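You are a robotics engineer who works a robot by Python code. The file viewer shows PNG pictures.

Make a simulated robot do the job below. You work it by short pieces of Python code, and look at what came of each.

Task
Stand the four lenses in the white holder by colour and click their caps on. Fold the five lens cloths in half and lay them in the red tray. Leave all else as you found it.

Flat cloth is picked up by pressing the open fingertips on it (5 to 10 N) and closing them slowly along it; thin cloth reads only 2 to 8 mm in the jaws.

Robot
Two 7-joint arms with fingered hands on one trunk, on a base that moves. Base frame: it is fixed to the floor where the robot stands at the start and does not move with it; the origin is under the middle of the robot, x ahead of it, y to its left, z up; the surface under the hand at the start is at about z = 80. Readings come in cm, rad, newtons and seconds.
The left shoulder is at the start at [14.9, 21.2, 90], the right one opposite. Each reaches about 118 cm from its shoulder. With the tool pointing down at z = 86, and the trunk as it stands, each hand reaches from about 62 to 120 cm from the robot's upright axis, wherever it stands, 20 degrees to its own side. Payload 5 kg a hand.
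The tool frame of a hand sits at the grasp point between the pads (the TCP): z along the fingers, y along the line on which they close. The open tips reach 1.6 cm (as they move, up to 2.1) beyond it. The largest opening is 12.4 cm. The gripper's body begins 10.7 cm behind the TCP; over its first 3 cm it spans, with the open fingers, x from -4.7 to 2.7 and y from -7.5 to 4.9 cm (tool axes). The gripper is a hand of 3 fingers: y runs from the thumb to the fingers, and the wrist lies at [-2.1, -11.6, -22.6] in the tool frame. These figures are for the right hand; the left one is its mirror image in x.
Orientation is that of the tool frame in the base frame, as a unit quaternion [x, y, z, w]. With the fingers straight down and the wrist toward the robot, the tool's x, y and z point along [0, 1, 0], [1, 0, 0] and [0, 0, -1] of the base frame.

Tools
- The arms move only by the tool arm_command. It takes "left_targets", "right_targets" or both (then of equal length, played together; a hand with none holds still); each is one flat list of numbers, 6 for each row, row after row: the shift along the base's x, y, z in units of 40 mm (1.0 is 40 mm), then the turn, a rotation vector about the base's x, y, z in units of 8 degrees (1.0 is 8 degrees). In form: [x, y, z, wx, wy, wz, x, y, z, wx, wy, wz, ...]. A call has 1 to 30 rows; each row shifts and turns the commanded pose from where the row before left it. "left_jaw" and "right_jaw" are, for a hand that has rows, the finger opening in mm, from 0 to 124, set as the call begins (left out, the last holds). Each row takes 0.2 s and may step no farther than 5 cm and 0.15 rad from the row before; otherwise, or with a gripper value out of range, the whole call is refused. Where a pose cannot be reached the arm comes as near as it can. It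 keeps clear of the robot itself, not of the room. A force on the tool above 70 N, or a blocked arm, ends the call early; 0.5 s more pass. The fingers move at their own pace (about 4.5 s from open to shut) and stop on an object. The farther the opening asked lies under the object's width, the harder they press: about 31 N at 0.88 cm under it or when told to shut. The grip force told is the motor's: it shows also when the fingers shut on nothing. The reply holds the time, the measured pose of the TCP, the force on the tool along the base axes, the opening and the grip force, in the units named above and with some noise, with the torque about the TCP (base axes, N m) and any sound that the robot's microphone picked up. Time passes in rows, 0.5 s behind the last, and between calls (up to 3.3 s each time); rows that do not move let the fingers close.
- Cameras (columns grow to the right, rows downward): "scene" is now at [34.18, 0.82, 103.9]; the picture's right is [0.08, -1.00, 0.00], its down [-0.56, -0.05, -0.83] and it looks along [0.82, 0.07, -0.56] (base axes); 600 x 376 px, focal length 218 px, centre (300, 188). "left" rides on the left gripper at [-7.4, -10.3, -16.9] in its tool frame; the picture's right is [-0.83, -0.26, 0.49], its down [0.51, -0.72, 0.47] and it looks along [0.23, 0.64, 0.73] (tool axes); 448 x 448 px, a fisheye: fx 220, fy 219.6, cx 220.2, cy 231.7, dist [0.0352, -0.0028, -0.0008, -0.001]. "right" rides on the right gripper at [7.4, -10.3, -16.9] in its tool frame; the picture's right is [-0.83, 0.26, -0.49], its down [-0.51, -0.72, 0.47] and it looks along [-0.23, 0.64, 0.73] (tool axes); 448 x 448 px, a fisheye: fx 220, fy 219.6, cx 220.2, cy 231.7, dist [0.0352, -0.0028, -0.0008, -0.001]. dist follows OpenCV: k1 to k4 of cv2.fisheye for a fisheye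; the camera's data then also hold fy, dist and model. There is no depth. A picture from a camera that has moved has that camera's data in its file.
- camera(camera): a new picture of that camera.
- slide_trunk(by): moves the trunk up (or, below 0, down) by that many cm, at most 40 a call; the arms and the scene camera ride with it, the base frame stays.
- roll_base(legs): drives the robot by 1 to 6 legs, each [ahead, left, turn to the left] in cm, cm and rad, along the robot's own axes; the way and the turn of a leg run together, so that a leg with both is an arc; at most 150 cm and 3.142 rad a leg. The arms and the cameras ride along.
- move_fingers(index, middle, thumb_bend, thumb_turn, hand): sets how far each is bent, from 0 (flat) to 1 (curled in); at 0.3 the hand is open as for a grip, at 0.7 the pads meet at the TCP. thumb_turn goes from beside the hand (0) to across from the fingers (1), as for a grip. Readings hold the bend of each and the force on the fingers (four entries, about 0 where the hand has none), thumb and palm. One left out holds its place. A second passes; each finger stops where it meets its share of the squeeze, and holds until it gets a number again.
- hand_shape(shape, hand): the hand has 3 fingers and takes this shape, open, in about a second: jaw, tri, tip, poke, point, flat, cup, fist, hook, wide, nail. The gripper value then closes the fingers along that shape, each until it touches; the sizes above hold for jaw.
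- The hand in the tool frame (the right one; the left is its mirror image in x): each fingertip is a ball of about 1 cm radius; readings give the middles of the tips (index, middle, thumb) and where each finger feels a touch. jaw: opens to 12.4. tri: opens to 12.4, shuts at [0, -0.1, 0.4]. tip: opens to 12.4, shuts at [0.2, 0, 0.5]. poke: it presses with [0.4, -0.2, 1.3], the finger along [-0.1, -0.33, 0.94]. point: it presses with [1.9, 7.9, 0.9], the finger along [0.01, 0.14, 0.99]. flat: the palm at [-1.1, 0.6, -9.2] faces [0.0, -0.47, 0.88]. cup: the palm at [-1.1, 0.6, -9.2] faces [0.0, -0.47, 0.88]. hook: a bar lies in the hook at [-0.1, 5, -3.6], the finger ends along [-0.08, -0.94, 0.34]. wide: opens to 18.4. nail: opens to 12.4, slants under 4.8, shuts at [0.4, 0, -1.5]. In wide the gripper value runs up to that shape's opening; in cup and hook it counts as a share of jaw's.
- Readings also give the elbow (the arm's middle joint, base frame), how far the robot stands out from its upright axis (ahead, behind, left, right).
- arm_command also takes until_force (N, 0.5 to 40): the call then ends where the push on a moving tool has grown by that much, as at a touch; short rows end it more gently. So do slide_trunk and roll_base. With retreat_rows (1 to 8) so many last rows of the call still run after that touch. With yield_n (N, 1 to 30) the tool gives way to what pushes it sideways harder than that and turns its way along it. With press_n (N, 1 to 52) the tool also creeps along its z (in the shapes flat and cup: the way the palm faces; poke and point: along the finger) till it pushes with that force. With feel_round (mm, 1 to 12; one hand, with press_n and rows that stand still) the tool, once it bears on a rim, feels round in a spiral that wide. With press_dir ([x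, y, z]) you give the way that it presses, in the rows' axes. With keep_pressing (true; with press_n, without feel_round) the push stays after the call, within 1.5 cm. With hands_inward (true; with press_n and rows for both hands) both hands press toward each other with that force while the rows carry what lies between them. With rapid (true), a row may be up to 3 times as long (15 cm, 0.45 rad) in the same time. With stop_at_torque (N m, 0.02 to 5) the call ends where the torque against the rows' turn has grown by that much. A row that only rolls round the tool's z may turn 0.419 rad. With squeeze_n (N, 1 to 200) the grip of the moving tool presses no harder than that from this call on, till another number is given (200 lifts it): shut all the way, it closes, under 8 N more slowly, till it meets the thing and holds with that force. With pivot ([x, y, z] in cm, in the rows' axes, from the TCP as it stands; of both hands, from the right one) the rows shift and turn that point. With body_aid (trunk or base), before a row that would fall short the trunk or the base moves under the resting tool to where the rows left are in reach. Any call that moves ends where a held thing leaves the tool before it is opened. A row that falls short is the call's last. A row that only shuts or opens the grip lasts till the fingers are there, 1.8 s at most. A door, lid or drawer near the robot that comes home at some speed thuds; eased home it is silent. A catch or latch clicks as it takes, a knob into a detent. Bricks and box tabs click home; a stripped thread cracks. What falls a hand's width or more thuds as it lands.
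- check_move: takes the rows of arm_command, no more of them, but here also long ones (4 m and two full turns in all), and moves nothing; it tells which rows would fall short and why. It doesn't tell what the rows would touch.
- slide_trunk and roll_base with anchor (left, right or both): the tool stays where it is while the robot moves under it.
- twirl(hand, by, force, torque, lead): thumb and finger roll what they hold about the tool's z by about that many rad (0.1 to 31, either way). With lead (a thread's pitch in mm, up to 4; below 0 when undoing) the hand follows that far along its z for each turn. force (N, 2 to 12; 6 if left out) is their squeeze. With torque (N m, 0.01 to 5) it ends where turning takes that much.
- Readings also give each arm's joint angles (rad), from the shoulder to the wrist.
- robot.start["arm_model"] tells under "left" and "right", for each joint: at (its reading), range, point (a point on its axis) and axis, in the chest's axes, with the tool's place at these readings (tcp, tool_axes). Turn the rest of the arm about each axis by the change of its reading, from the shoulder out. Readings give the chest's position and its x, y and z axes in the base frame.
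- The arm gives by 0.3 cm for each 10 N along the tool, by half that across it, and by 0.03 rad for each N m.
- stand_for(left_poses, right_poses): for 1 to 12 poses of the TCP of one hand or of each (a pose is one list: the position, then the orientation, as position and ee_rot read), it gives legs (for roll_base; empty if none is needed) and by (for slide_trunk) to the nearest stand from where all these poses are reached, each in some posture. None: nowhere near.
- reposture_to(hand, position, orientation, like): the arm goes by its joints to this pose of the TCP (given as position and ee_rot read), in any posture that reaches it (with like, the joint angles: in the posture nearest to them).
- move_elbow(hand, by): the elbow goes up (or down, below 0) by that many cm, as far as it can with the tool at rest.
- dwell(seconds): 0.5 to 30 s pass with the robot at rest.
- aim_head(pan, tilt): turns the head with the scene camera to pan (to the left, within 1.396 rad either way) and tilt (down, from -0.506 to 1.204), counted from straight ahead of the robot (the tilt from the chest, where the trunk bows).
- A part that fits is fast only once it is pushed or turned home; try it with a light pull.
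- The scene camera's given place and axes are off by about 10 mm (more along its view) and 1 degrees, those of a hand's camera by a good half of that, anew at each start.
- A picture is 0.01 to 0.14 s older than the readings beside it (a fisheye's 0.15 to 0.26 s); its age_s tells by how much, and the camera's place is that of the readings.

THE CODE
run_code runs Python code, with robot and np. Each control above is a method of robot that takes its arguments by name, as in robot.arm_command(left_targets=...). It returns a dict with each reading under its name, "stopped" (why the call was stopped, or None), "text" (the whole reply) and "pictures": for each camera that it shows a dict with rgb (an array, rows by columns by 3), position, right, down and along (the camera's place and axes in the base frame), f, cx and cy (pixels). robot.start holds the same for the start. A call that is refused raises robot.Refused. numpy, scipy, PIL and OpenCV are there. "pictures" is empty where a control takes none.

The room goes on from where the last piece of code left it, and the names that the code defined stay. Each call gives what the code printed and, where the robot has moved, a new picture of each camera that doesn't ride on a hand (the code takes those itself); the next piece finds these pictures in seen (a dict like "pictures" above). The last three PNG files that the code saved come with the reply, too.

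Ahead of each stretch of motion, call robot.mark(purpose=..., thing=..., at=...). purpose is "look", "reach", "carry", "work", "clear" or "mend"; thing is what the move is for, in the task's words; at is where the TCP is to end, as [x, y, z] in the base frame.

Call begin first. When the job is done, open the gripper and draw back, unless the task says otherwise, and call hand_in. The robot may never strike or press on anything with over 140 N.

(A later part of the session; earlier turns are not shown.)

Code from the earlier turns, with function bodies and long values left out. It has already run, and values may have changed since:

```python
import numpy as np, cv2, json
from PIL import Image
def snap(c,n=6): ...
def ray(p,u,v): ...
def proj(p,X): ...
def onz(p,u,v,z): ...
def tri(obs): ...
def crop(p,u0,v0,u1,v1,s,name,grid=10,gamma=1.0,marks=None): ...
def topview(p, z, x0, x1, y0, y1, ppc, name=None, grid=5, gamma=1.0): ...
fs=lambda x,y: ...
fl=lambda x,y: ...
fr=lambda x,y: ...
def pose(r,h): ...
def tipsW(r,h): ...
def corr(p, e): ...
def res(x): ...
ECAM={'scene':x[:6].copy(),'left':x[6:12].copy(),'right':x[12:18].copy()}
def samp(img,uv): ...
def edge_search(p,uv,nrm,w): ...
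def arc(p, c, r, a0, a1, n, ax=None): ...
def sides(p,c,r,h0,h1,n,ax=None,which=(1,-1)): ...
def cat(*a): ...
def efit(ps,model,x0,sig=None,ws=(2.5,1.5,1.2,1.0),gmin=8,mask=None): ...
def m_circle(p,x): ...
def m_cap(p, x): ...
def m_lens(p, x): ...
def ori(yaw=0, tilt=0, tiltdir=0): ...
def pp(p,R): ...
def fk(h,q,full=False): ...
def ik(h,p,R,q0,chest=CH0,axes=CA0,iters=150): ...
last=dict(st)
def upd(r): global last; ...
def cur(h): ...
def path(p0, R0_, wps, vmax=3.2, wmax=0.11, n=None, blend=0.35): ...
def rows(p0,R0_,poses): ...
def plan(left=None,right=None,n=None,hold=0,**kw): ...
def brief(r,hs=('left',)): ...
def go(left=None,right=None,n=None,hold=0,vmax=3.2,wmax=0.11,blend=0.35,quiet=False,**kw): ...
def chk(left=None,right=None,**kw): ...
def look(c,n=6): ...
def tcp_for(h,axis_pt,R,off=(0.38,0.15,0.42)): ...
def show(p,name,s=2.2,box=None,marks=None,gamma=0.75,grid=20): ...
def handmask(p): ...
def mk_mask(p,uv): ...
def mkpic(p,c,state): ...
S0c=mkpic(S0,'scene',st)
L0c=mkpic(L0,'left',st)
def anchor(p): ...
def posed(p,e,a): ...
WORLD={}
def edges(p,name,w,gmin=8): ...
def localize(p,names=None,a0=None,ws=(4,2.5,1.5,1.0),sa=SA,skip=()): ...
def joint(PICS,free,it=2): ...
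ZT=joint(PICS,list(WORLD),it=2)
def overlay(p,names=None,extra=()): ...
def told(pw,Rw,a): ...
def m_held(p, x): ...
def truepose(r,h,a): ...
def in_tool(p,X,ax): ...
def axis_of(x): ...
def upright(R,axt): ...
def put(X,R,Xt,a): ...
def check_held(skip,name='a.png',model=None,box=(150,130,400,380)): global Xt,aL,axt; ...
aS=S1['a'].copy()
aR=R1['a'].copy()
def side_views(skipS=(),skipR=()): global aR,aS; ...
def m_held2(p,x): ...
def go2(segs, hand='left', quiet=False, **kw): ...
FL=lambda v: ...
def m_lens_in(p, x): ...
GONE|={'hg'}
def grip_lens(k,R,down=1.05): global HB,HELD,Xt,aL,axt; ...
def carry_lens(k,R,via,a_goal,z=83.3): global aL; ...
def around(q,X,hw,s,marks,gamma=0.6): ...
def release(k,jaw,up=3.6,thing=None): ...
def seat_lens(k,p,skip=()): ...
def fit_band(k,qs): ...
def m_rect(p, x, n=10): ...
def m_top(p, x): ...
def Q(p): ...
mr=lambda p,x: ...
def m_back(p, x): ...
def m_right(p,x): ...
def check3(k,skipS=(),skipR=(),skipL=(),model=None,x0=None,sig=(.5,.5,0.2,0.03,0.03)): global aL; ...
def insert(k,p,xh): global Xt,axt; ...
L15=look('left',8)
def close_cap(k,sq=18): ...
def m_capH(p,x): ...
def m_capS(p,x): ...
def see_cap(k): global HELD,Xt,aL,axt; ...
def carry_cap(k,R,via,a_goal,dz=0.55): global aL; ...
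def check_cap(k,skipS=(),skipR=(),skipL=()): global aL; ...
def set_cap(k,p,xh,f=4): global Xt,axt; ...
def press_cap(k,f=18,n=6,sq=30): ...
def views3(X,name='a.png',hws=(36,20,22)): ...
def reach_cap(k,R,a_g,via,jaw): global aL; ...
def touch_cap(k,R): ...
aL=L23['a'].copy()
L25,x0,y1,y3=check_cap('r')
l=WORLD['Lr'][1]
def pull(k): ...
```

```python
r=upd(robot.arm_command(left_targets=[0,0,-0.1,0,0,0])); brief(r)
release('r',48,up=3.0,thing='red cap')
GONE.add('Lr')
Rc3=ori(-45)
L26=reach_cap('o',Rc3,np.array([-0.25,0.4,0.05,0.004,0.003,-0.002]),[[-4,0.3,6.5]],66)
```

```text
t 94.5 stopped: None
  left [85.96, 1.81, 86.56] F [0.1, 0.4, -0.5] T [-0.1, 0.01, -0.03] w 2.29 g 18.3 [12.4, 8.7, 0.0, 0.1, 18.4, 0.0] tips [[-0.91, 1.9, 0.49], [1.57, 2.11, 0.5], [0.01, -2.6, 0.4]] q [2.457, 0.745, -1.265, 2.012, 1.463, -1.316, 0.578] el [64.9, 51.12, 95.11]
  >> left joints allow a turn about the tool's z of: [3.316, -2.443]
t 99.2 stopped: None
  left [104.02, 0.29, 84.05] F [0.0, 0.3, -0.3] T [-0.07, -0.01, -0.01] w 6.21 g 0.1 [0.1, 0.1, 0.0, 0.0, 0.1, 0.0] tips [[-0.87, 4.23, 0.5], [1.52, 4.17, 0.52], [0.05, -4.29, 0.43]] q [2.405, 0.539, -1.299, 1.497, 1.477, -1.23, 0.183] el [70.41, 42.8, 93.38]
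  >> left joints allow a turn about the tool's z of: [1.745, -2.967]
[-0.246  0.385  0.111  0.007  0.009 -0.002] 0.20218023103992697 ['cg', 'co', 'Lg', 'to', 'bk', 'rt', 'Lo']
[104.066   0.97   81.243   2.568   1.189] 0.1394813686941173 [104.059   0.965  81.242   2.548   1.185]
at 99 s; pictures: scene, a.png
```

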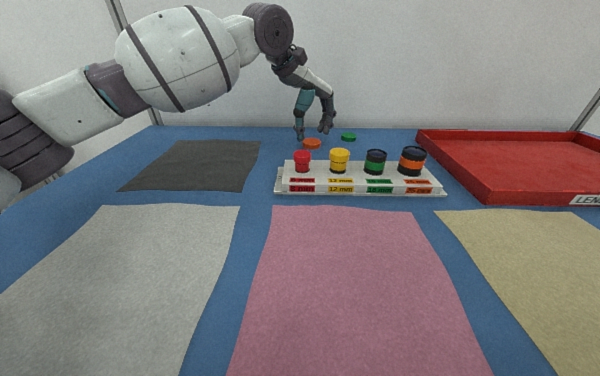

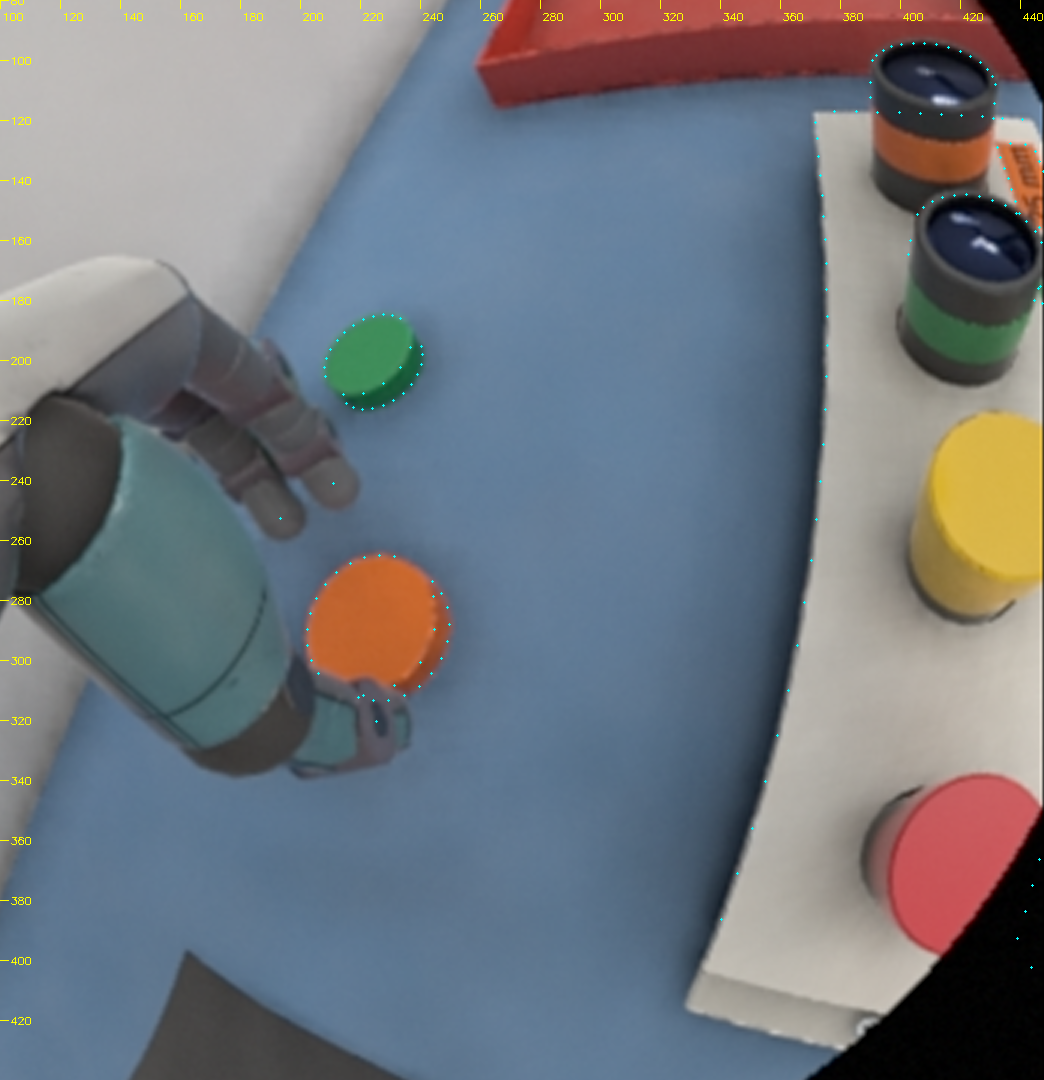

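```python
aL[3:]=[0.005,0.005,-0.002]
touch_cap('o',Rc3); close_cap('o'); L27=see_cap('o')
```

```text
t 101.5 stopped: None
  left [104.1, 0.29, 81.43] F [0.6, 0.4, 4.2] T [0.0, 0.04, -0.03] w 6.53 g 0.0 [0.6, 0.5, 0.1, 0.0, 3.4, 0.1] tips [[-0.87, 4.23, 0.5], [1.52, 4.17, 0.52], [0.12, -4.37, 0.35]] q [2.37, 0.546, -1.302, 1.511, 1.449, -1.206, 0.187] el [70.32, 43.0, 91.9]
  >> left joints allow a turn about the tool's z of: [1.745, -2.967]
true tips [[106.23, -2.93, 81.07], [107.88, -1.2, 81.04], [100.85, 3.85, 81.17]]
t 103.9 stopped: None
  left [104.06, 0.31, 81.44] F [-1.0, 0.5, 3.7] T [-0.06, 0.08, -0.02] w 4.08 g 17.5 [12.3, 5.9, 0.1, 0.0, 19.6, 0.0] tips [[-0.84, 2.63, 0.54], [1.6, 2.76, 0.5], [-0.01, -3.62, 0.43]] q [2.368, 0.546, -1.3, 1.511, 1.449, -1.208, 0.187] el [70.32, 43.0, 91.9]
  >> left joints allow a turn about the tool's z of: [1.745, -2.967]
true tips [[105.08, -1.76, 81.03], [106.9, -0.13, 81.06], [101.25, 3.24, 81.1]]
a [-0.301  0.357  0.037 -0.     0.004 -0.002] 0.2047414049672995 ['cg', 'Lg', 'bk', 'Lo']
cap [103.791   1.143  80.049  -0.      0.021] 0.09 [104.059   0.965]
in tool [ 0.367 -0.318  1.425] [ 0.01   0.018 -1.   ]
at 104 s; pictures: scene, a.png
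```

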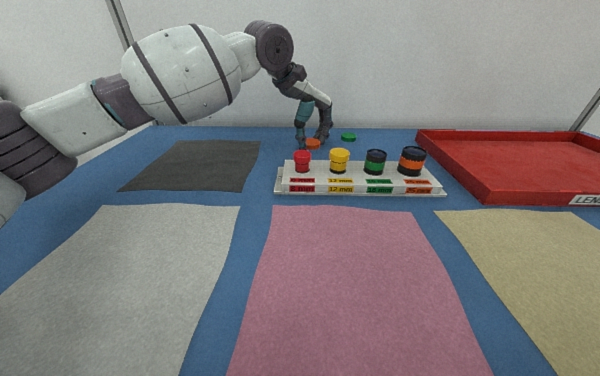

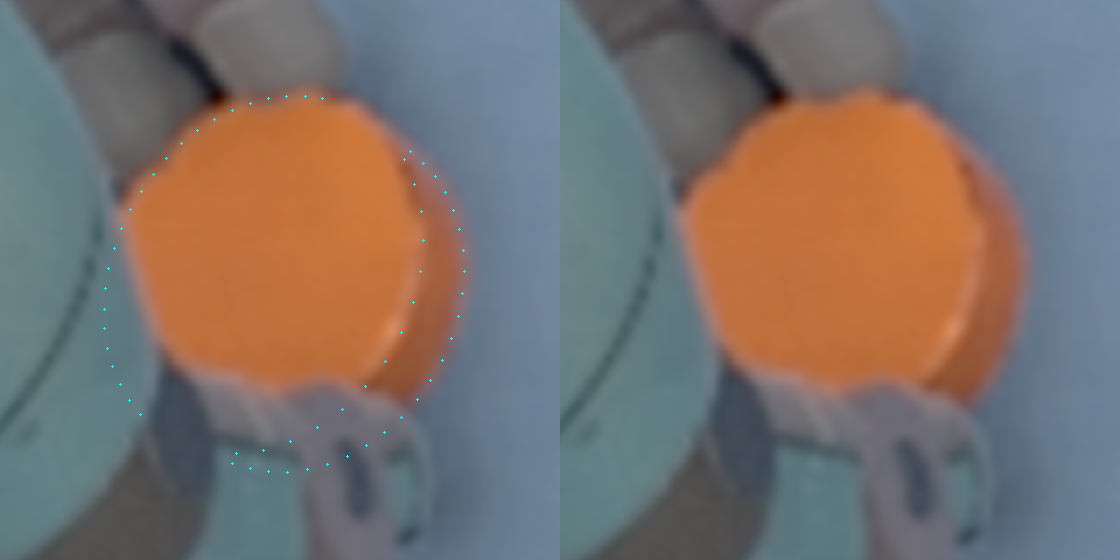

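```python
axt=np.array([0.0,0.0,-1.0]); Xt=np.array([0.37,-0.28,1.48])
WORLD['Lo'][1][:4]=[87.44,-19.83,80.68,2.2]; WORLD['Lg'][1][:4]=[86.915,-12.44,80.7,1.95]
carry_cap('o',ori(-38),[[102.5,-0.8,86.5],[88.7,-18.4,89.5]],np.array([-0.02,0.52,0.0,0.005,-0.001,0.001]),dz=0.75)
L28,x0,y1,y3=check_cap('o',skipR=('Lg',))
```

```text
t 107.3 stopped: None
  left [87.49, -20.81, 89.08] F [0.1, 0.3, -0.2] T [-0.05, 0.02, -0.02] w 4.08 g 18.0 [11.2, 7.2, 0.2, 0.1, 17.9, 0.0] tips [[-0.94, 2.82, 0.42], [1.61, 2.91, 0.51], [0.02, -3.55, 0.36]] q [2.548, 0.267, -1.34, 1.733, 1.319, -1.374, 0.834] el [73.71, 30.4, 100.19]
  >> left joints allow a turn about the tool's z of: [2.793, -2.094]
a [ 0.001  0.653 -0.     0.006 -0.002  0.002] 0.1 ['Lg', 'ty', 'tg', 'to', 'bk', 'rt']
aS [-0.031 -0.065  0.013 -0.     0.001 -0.   ] 0.22 aR [-0.361  0.234 -0.104 -0.002 -0.007  0.   ] 0.18
expected [ 87.511 -19.682  87.603   0.007  -0.008] lens [ 87.44 -19.83] 87.05109049453696
left only [ 87.566 -19.665  87.604   0.108  -0.016] 0.16
three [ 87.623 -19.784  87.516   0.013  -0.074] 0.32
at 107 s; pictures: scene, a.png
```

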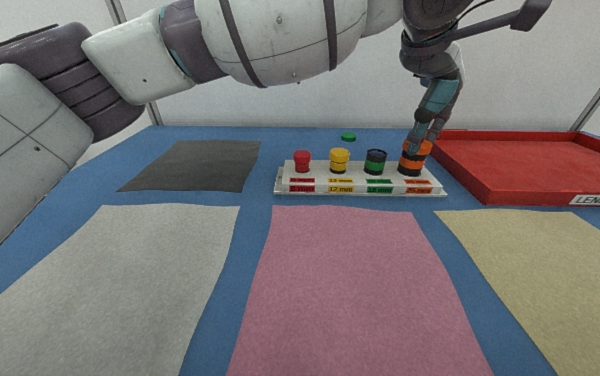

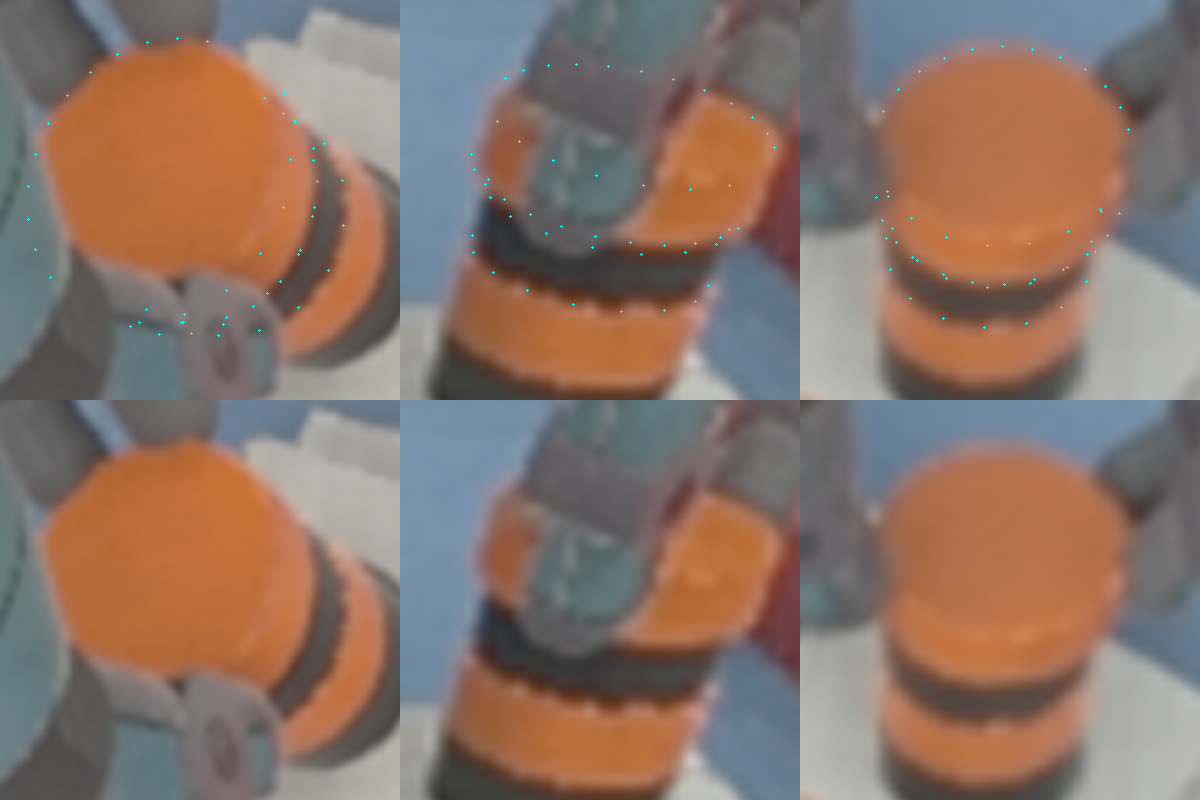

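```python
set_cap('o',L28,np.array([87.58,-19.73,87.57,0.012,-0.012]))
```

```text
t 109.2 stopped: stopped in row 7 (left hand): the force on the tool changed by as much as was asked; the commanded pose now lies on the row's line, as far along as the tool got
  left [87.32, -20.79, 87.99] F [0.5, 0.4, 0.8] T [-0.08, -0.06, -0.01] w 4.08 g 17.9 [11.7, 6.8, 0.1, 0.1, 17.8, 0.1] tips [[-0.94, 2.82, 0.42], [1.61, 2.91, 0.51], [-0.03, -3.52, 0.27]] q [2.525, 0.274, -1.339, 1.747, 1.307, -1.365, 0.85] el [73.8, 30.81, 99.1]
  >> left joints allow a turn about the tool's z of: [2.793, -2.269]
  >> stopped in row 7 (left hand): the force on the tool changed by as much as was asked; the commanded pose now lies on the row's line, as far along as the tool got
rim [ 87.392 -19.731  86.473] depth 0.5778772525271307
at 109 s; pictures: scene
```

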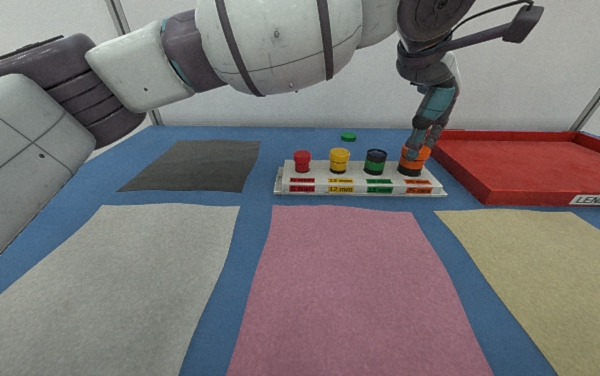

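```python
robot.mark(purpose='work',thing='orange cap',at=FL(cur('left')[0]-[0,0,0.4]))
press_cap('o',sq=26)
if 'snap' in last['text']: pull('o')
else:
    l=WORLD['Lo'][1]; views3([l[0],l[1],86],hws=(40,22,24))
```

```text
t 110.6 stopped: None
  left [87.31, -20.82, 87.7] F [0.8, 0.5, 17.0] T [0.0, 0.04, -0.01] w 4.08 g 25.9 [18.5, 10.8, 0.0, 0.1, 28.7, 0.0] tips [[-0.81, 2.72, 0.51], [1.63, 2.77, 0.43], [0.08, -3.55, 0.26]] q [2.517, 0.276, -1.337, 1.747, 1.3, -1.361, 0.852] el [73.89, 30.78, 98.69]
  >> left joints allow a turn about the tool's z of: [2.967, -2.443]
  >> heard: snap
rim [ 87.381 -19.768  86.181] depth 0.8696805667242984
t 111.6 stopped: None
  left [87.34, -20.9, 88.28] F [0.0, 0.4, -2.3] T [-0.11, -0.02, -0.02] w 3.98 g 26.4 [16.5, 9.0, 0.1, 0.0, 25.1, 0.0] tips [[-0.81, 2.72, 0.51], [1.62, 2.84, 0.51], [0.08, -3.55, 0.26]] q [2.524, 0.271, -1.328, 1.74, 1.311, -1.374, 0.846] el [73.91, 30.61, 99.0]
  >> left joints allow a turn about the tool's z of: [2.793, -2.269]
at 112 s; pictures: scene, a.png
```

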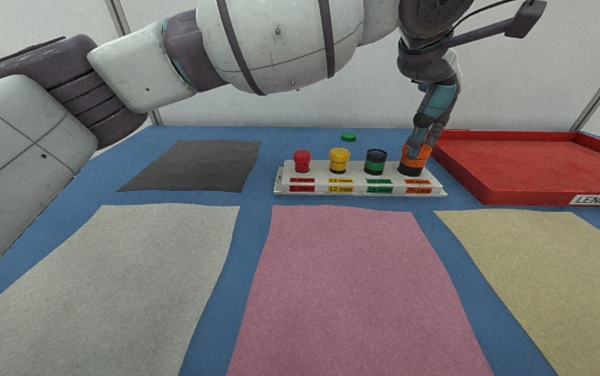

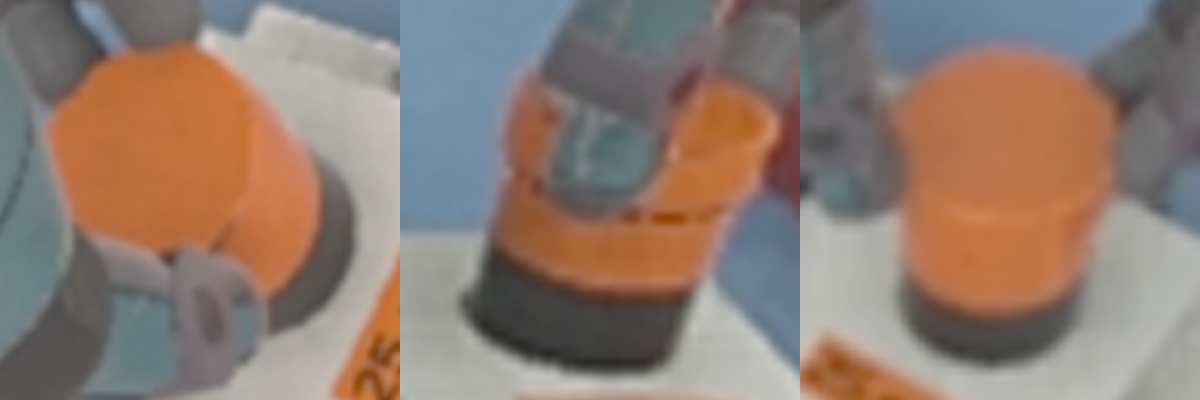

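```python
r=upd(robot.arm_command(left_targets=[0,0,-0.11,0,0,0])); brief(r)
release('o',62,up=3.0,thing='orange cap')
GONE.add('Lo')
Rc4=ori(-55)
L29=reach_cap('g',Rc4,np.array([-0.35,0.55,0.05,0.005,0.003,-0.002]),[[-5,-2,7]],59)
```

```text
t 112.1 stopped: None
  left [87.37, -20.91, 87.89] F [-0.2, 0.2, -1.5] T [-0.08, -0.02, -0.02] w 3.98 g 26.5 [16.5, 9.0, 0.1, 0.1, 25.1, 0.0] tips [[-0.81, 2.72, 0.51], [1.62, 2.84, 0.51], [0.08, -3.55, 0.26]] q [2.519, 0.271, -1.33, 1.744, 1.306, -1.37, 0.848] el [73.91, 30.59, 98.8]
  >> left joints allow a turn about the tool's z of: [2.793, -2.269]
t 117.2 stopped: None
  left [109.87, -10.7, 84.23] F [0.4, 0.5, -0.2] T [-0.09, 0.04, -0.03] w 5.88 g 0.0 [0.0, 0.1, 0.1, 0.0, 0.0, 0.0] tips [[-0.73, 3.93, 0.49], [1.5, 3.92, 0.56], [0.0, -4.0, 0.33]] q [2.4, 0.251, -1.255, 1.122, 1.524, -1.236, -0.101] el [74.7, 29.71, 93.59]
  >> left joints allow a turn about the tool's z of: [0.873, -2.443]
[-0.421  0.485 -0.03  -0.     0.013 -0.004] 0.08702911359224362 ['cg', 'bk', 'rt']
[109.844  -9.999  81.197   2.231   1.186] 0.13479060743203686 [109.833 -10.014  81.196   2.212   1.184]
at 117 s; pictures: scene, a.png
```

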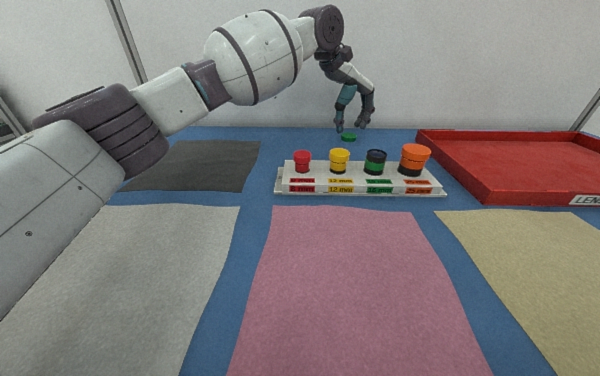

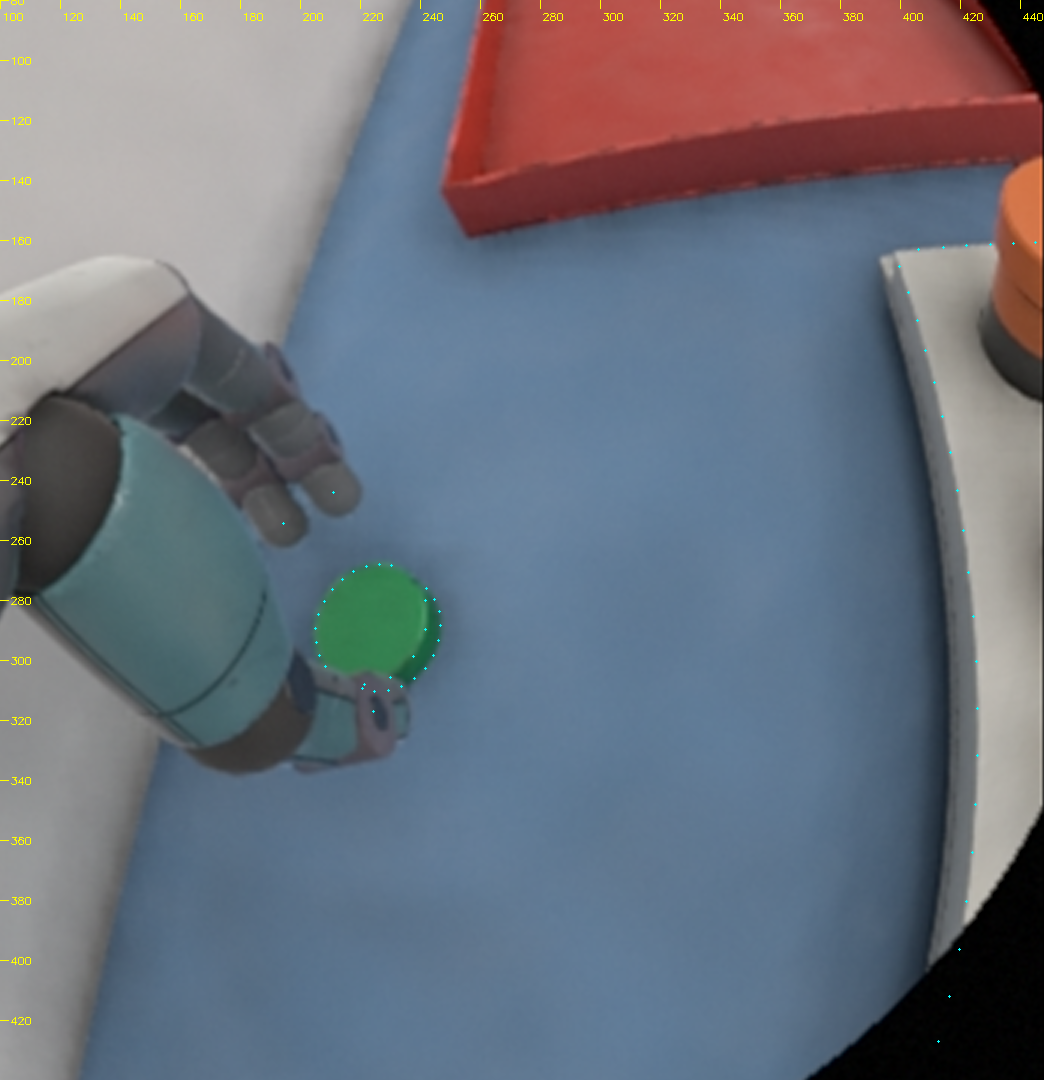

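```python
aL[3:]=[0.004,0.006,-0.003]; aL[2]=0.03
touch_cap('g',Rc4); close_cap('g')
x=WORLD['cg'][1]; GONE.add('cg'); HELD=(x[3],x[4])
p=look('left',8); p['a']=aL.copy(); p['a'][2]=ZT+1.5-cur('left')[0][2]; q=posed(p,ECAM['left'],p['a'])
y,e=efit([q],m_capS,[x[0],x[1],ZT,0,0],sig=[.5,.5,0.02,0.02,0.02],mask=mk_mask,ws=(3,2,1.5,1,1)); print('cap',y,round(e,2),x[:2])
Xt,axt=in_tool(p,y[:3],axis_of(y)); print('in tool',Xt,axt)
Image.fromarray(np.hstack([around(q,y[:3]+[0,0,.6],40,7,list(proj(q,m_capS(q,y)[0]))),around(q,y[:3]+[0,0,.6],40,7,None)])).save('a.png')
```

```text
t 119.0 stopped: None
  left [109.97, -10.76, 81.45] F [0.7, 0.2, 4.0] T [0.08, 0.13, -0.03] w 5.85 g 0.0 [0.0, 0.0, 0.0, 0.1, 4.5, 0.1] tips [[-0.73, 3.93, 0.49], [1.5, 3.92, 0.56], [0.0, -4.0, 0.33]] q [2.361, 0.26, -1.257, 1.148, 1.494, -1.204, -0.086] el [74.69, 30.2, 91.79]
  >> left joints allow a turn about the tool's z of: [0.873, -2.443]
true tips [[111.23, -13.91, 81.03], [113.05, -12.61, 80.97], [107.24, -7.02, 81.1]]
t 121.5 stopped: None
  left [109.93, -10.74, 81.46] F [0.5, 0.6, 3.1] T [0.02, 0.08, -0.04] w 3.59 g 17.9 [11.5, 6.5, 0.0, 0.1, 20.9, 0.1] tips [[-0.75, 2.55, 0.51], [1.58, 2.43, 0.45], [-0.04, -3.12, 0.26]] q [2.361, 0.26, -1.257, 1.148, 1.494, -1.206, -0.086] el [74.69, 30.2, 91.79]
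  >> left joints allow a turn about the tool's z of: [0.873, -2.443]
true tips [[110.38, -12.77, 81.0], [112.21, -11.32, 81.06], [107.67, -7.74, 81.2]]
cap [109.592  -9.91   80.05    0.004   0.01 ] 0.09 [109.833 -10.014]
in tool [ 0.268 -0.237  1.498] [ 0.005  0.012 -1.   ]
at 122 s; pictures: scene, a.png
```

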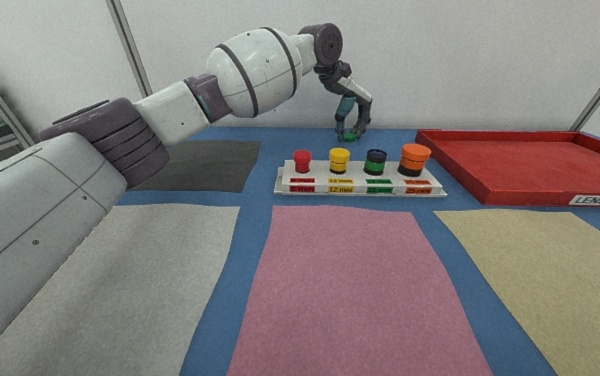

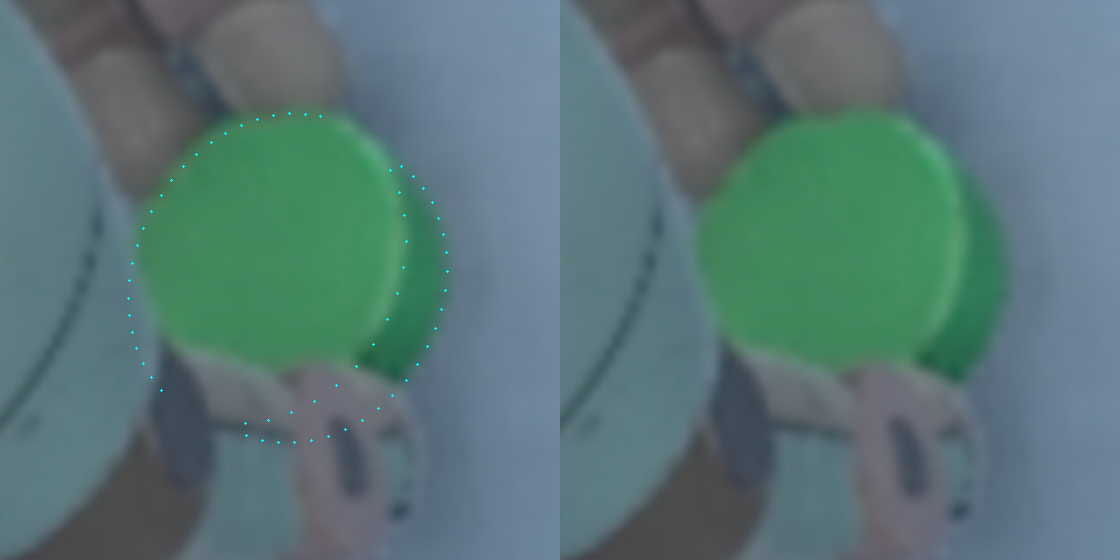

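```python
axt=np.array([0.0,0.0,-1.0]); Xt=np.array([0.32,-0.17,1.5])
carry_cap('g',ori(-22),[[108,-10.1,85.5],[88.5,-12.3,88.8]],np.array([0.03,0.47,0.03,0.005,0.0,0.001]),dz=0.75)
L30,x0,y1,y3=check_cap('g')
```

```text
t 124.8 stopped: None
  left [86.96, -13.34, 88.36] F [0.1, 0.4, -0.4] T [-0.09, 0.0, -0.03] w 3.59 g 18.4 [11.4, 6.3, 0.1, 0.0, 17.3, 0.0] tips [[-0.75, 2.55, 0.51], [1.58, 2.43, 0.45], [-0.04, -3.12, 0.26]] q [2.541, 0.379, -1.332, 1.869, 1.25, -1.522, 1.101] el [72.5, 35.59, 99.57]
  >> left joints allow a turn about the tool's z of: [3.316, -1.92]
a [-0.011  0.433  0.027  0.004 -0.     0.002] 0.07 ['tr', 'ty', 'tg', 'to', 'bk', 'rt']
aS [-0.137 -0.062  0.06  -0.001  0.     0.   ] 0.26 aR [-0.197  0.258 -0.055 -0.001 -0.     0.   ] 0.17
expected [ 86.906 -12.544  86.888   0.002   0.003] lens [ 86.915 -12.44 ] 86.43038014541958
left only [ 86.884 -12.5    86.888   0.195   0.011] 0.22
three [ 86.903 -12.512  86.855   0.013  -0.076] 0.21
at 125 s; pictures: scene, a.png
```

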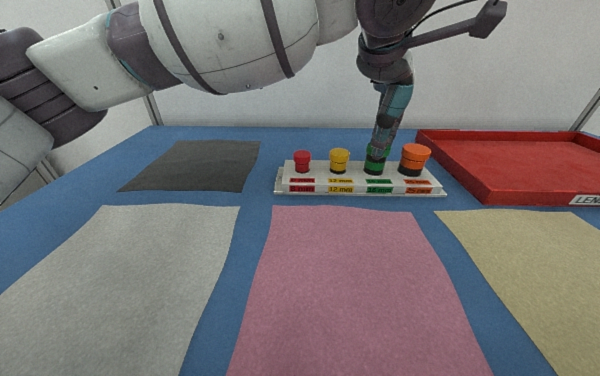

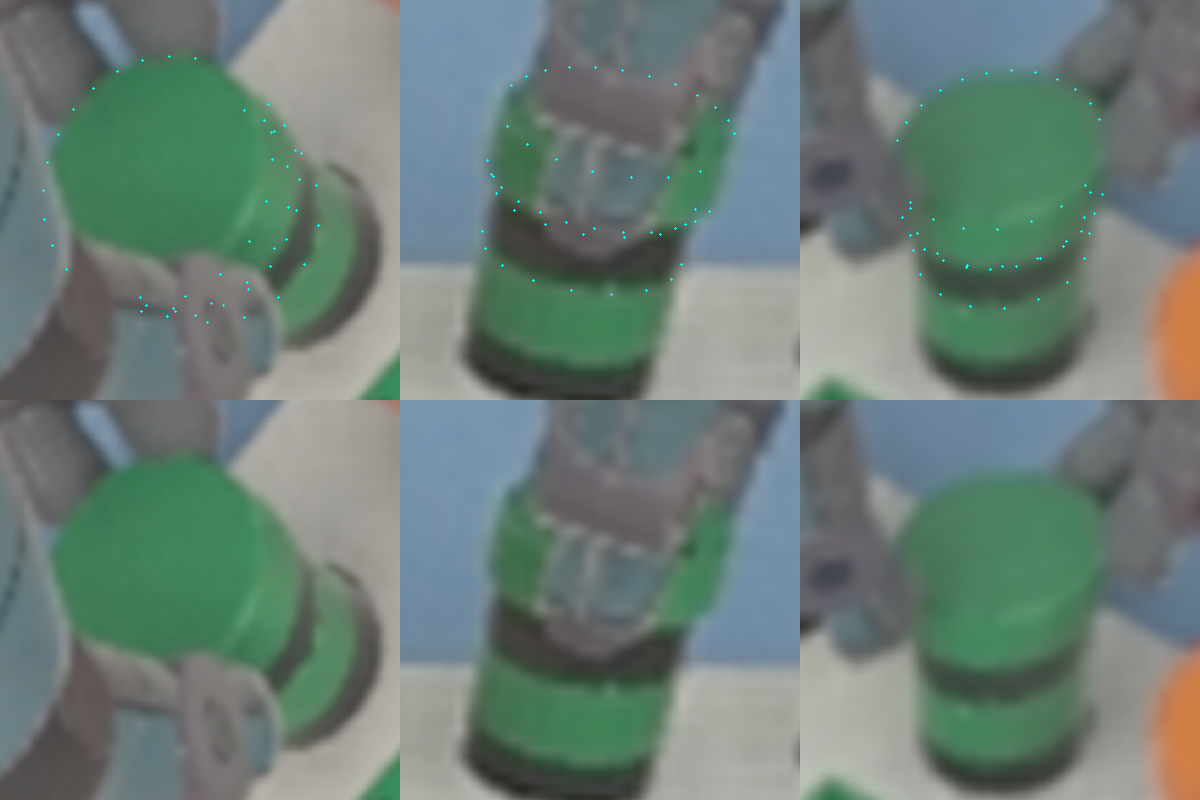

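```python
set_cap('g',L30,np.array([86.9,-12.52,86.87,0.004,0.0]))
l=WORLD['Lg'][1]; P_,R=truepose(last,'left',aL); d=l[2]+l[4]-(P_+R.apply(Xt))[2]
if d>0.4:
    robot.mark(purpose='work',thing='green cap',at=FL(cur('left')[0]-[0,0,0.4]))
    press_cap('g',sq=26)
    if 'snap' in last['text']: pull('g')
    else: views3([l[0],l[1],86],hws=(40,22,24))
```

```text
t 126.7 stopped: stopped in row 7 (left hand): the force on the tool changed by as much as was asked; the commanded pose now lies on the row's line, as far along as the tool got
  left [86.95, -13.25, 87.35] F [0.4, 0.0, 0.8] T [-0.05, -0.04, -0.02] w 3.59 g 17.8 [12.0, 6.6, 0.0, 0.0, 17.6, 0.1] tips [[-0.75, 2.55, 0.51], [1.58, 2.43, 0.45], [-0.04, -3.12, 0.26]] q [2.522, 0.386, -1.332, 1.883, 1.232, -1.513, 1.108] el [72.5, 35.98, 98.8]
  >> left joints allow a turn about the tool's z of: [3.665, -2.269]
  >> stopped in row 7 (left hand): the force on the tool changed by as much as was asked; the commanded pose now lies on the row's line, as far along as the tool got
rim [ 86.893 -12.443  85.857] depth 0.5738081164286655
t 128.1 stopped: None
  left [86.93, -13.26, 86.77] F [1.5, 0.4, 15.2] T [-0.03, -0.08, -0.02] w 3.56 g 25.9 [15.9, 12.8, 0.1, 0.0, 25.9, 0.0] tips [[-0.86, 2.34, 0.5], [1.57, 2.5, 0.4], [0.04, -3.1, 0.27]] q [2.512, 0.387, -1.335, 1.892, 1.218, -1.51, 1.114] el [72.59, 36.0, 98.31]
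  >> left joints allow a turn about the tool's z of: [3.665, -2.269]
  >> heard: snap
rim [ 86.876 -12.454  85.276] depth 1.1541325187976241
t 128.9 stopped: None
  left [87.0, -13.23, 87.51] F [-0.1, 0.7, -1.7] T [-0.07, -0.05, -0.02] w 3.46 g 26.3 [16.5, 10.8, 0.0, 0.0, 25.5, 0.0] tips [[-0.86, 2.34, 0.5], [1.57, 2.5, 0.4], [0.04, -3.1, 0.27]] q [2.519, 0.384, -1.325, 1.883, 1.229, -1.52, 1.107] el [72.59, 35.89, 98.62]
  >> left joints allow a turn about the tool's z of: [3.491, -2.269]
at 129 s; pictures: scene, a.png
```

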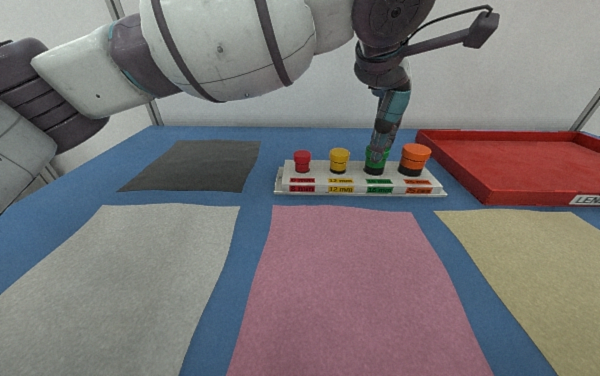

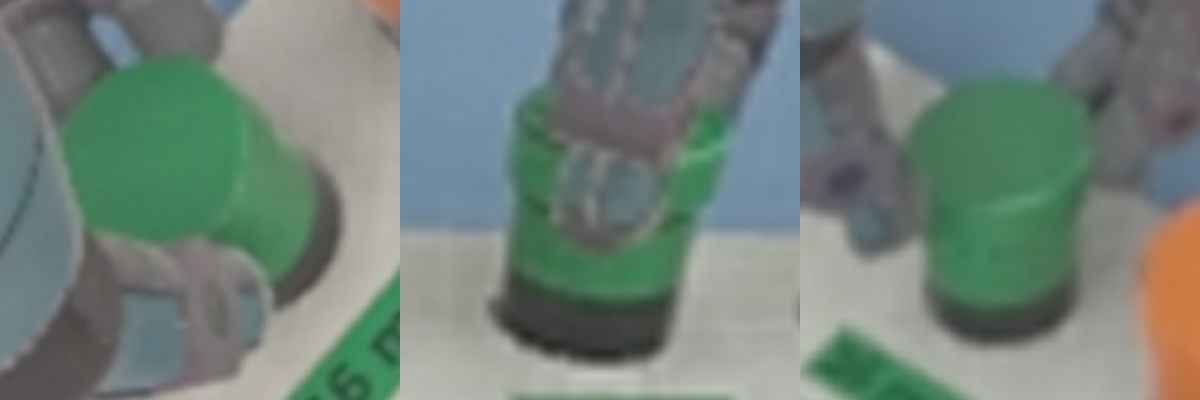

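```python
r=upd(robot.arm_command(left_targets=[0,0,-0.14,0,0,0])); brief(r)
release('g',56,up=5.0,thing='green cap')
GONE.add('Lg')
L31=look('left',8); q31=localize(L31,a0=aL,skip=GONE); print(L31['a'],L31['rms'])
R31=look('right',8); qR31=localize(R31,a0=aR,skip=GONE|{'rt'}); print(R31['a'],R31['rms'])
_=show(R31,'a.png',2.4)
_=topview(Q(L15),83.6,75,125,-85,-20,15,'b.png')
_=topview(qR31,ZT,44,90,-95,-15,14,'c.png')
```

```text
t 129.4 stopped: None
  left [87.01, -13.24, 87.0] F [0.1, 0.5, -0.9] T [-0.07, 0.0, -0.03] w 3.48 g 25.6 [16.4, 10.7, 0.1, 0.0, 25.7, 0.0] tips [[-0.86, 2.34, 0.5], [1.57, 2.5, 0.4], [0.04, -3.1, 0.27]] q [2.512, 0.386, -1.328, 1.887, 1.222, -1.518, 1.11] el [72.6, 35.9, 98.28]
  >> left joints allow a turn about the tool's z of: [3.665, -2.269]
[-0.106  0.438 -0.109  0.008  0.     0.002] 0.06769802513086029
[-0.262  0.201 -0.036 -0.    -0.001 -0.   ] 0.1569200859522545
at 133 s; pictures: scene, a.png, b.png, c.png
```

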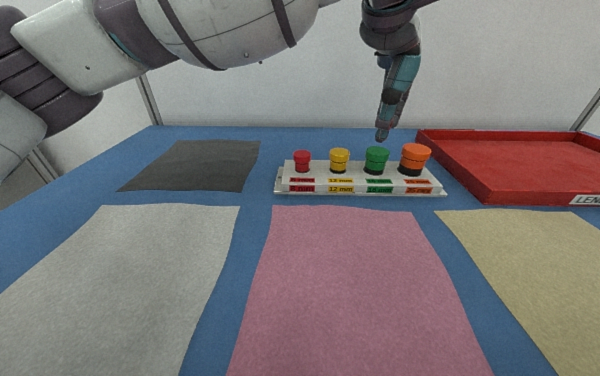

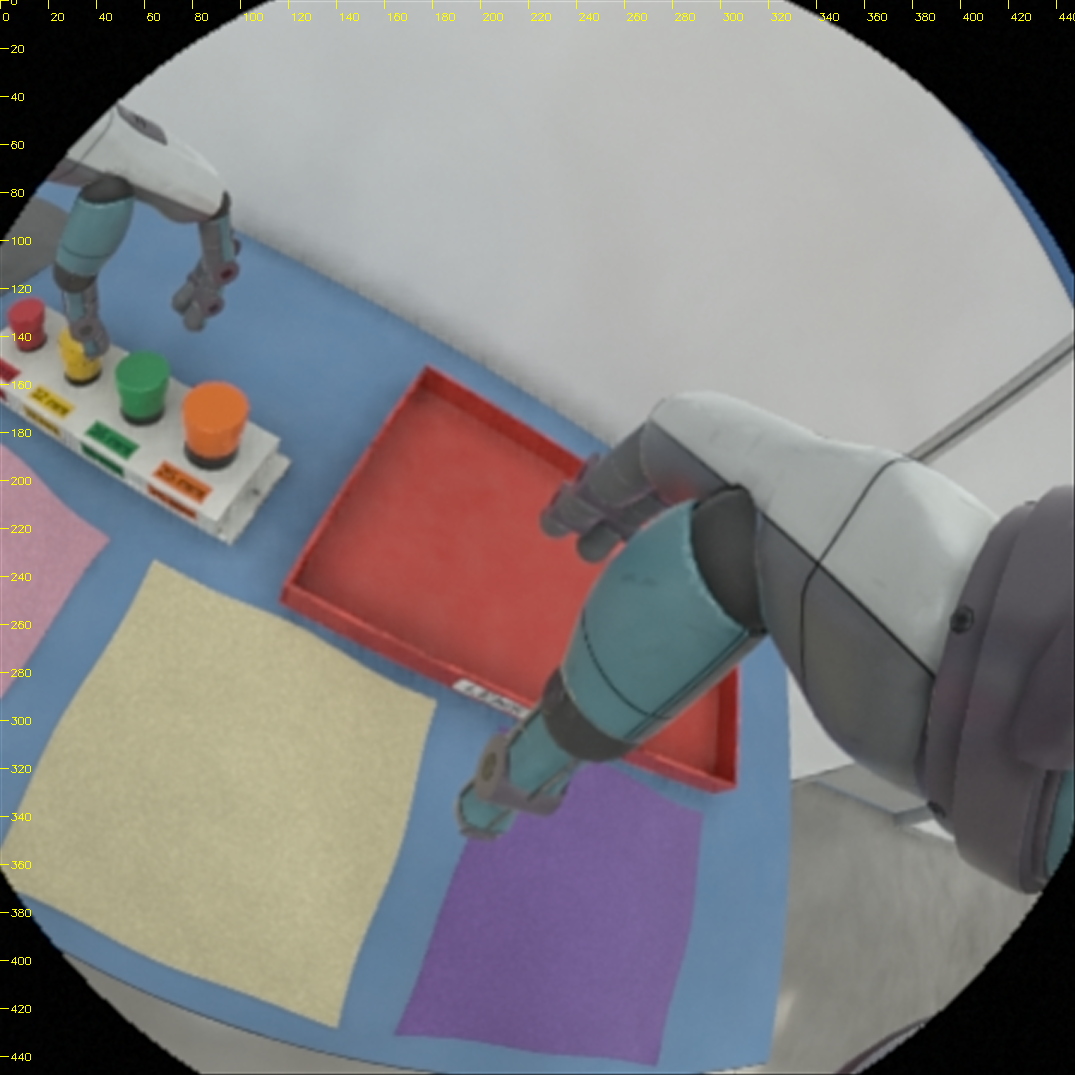

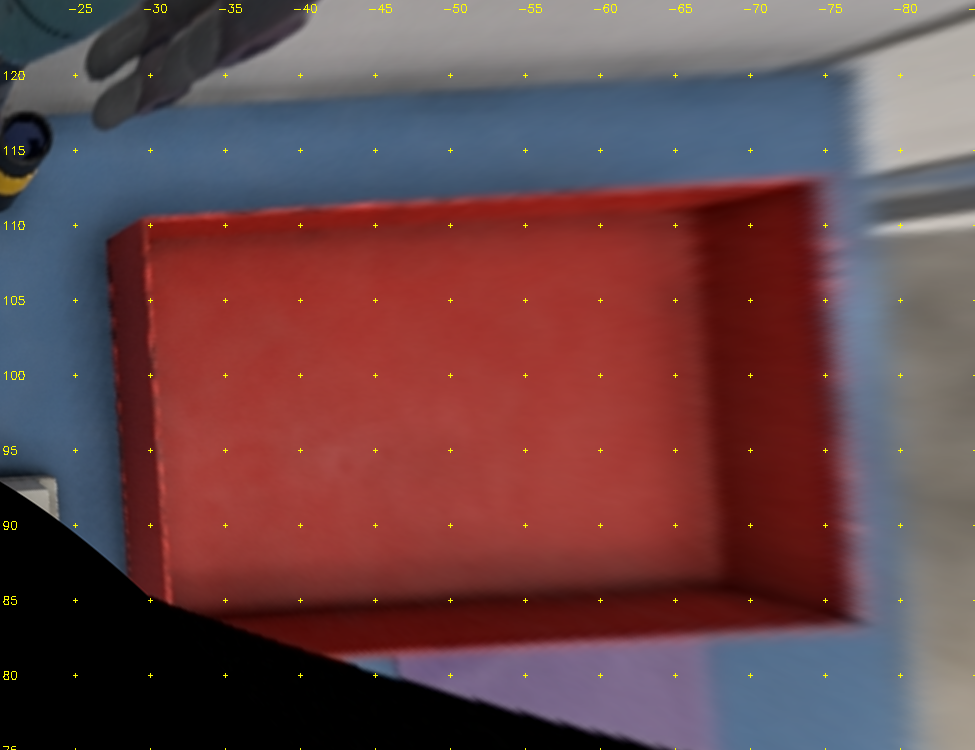

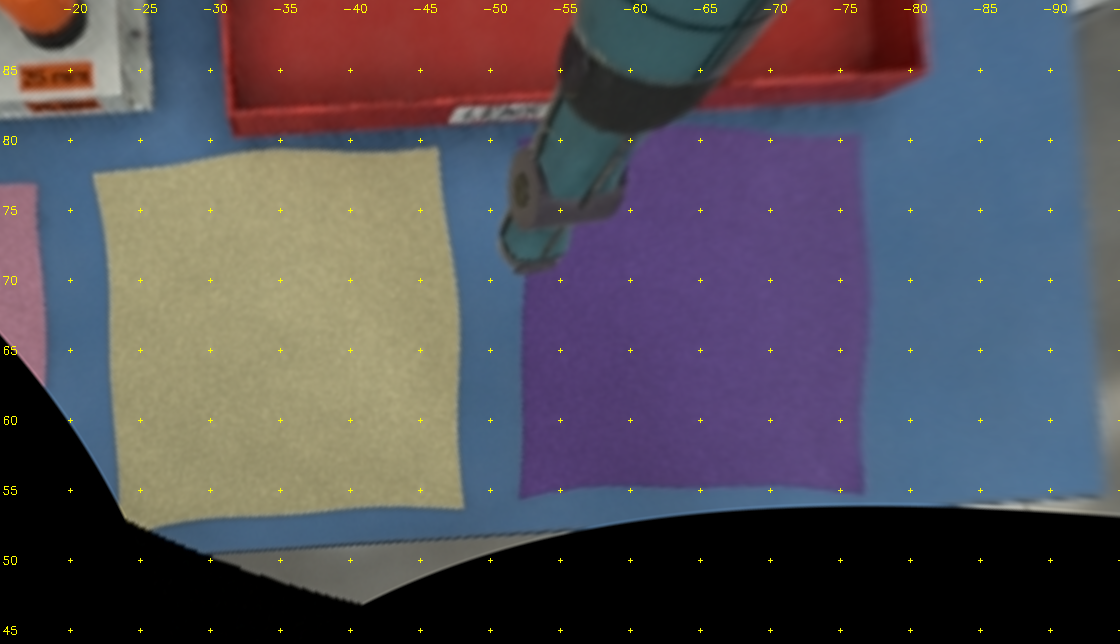

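```python
S31=look('scene',8); localize(S31,a0=aS,skip=GONE|{'rt'})
robot.mark(purpose='look',thing='floor to the right of the bench, by the red tray',at=FL(cur('left')[0]))
r=upd(robot.aim_head(pan=-1.25,tilt=0.55)); print(r['text'])
S32=look('scene',6)
_=show(S32,'a.png',2,grid=50)
# green table on the left
print(onz(Q(S0c),47,115,80),onz(Q(S0c),0,127,80),onz(Q(L0c),65,340,80),onz(Q(L0c),70,430,80))
```

```text
clock: 134.4
left_position: [86.98, -13.29, 92.02]
left_ee_rot: [0.83, 0.558, -0.003, 0.004]
left_wrist_force: [-0.1, 0.3, -0.6]
left_torque: [-0.07, -0.06, -0.01]
left_gripper_width: 5.51
left_finger_force: 0.0
left_shape: jaw
left_bend: [0.52, 0.52, 0.53, 1.0]
left_finger forces: [0.0, 0.0, 0.1, 0.0, 0.1, 0.0]
left_fingertips: [[-0.83, 3.83, 0.53], [1.59, 3.79, 0.36], [0.0, -3.94, 0.39]]
left_joint angles: [2.574, 0.37, -1.293, 1.836, 1.288, -1.55, 1.077]
left_elbow: [72.19, 35.32, 101.2]
right_position: [75.38, -44.32, 101.57]
right_ee_rot: [0.705, 0.709, -0.002, -0.001]
right_wrist_force: [-0.3, 0.1, -0.1]
right_torque: [-0.01, -0.06, -0.01]
right_gripper_width: 12.38
right_finger_force: 0.1
right_shape: jaw
right_bend: [0.3, 0.3, 0.3, 0.97]
right_finger forces: [0.1, 0.1, 0.0, 0.1, 0.0, 0.0]
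right_fingertips: [[0.92, 7.08, 0.41], [-1.59, 7.16, 0.45], [0.04, -7.26, 0.21]]
right_joint angles: [2.632, 1.398, -1.044, 2.004, -1.557, 1.745, -2.553]
right_elbow: [38.1, -67.8, 95.2]
trunk travel left (down, up): [-10.6, 45.8]
robot x, y, heading: [12.8, 0.03, -0.001]
stands out: [83.0, 30.0, 43.0, 76.0]
chest position: [26.25, 0.01, 91.85]
chest axes: [[0.7056, 0.0, -0.7086], [0.0, 1.0, 0.0], [0.7086, 0.0, 0.7056]]
head pan, tilt: [-1.251, 0.55]
[109.185 101.089  80.   ] [ 95.881 102.975  80.   ] [ 84.806 103.617  80.   ] [ 48.865 102.665  80.   ]
at 134 s; pictures: scene, a.png
```

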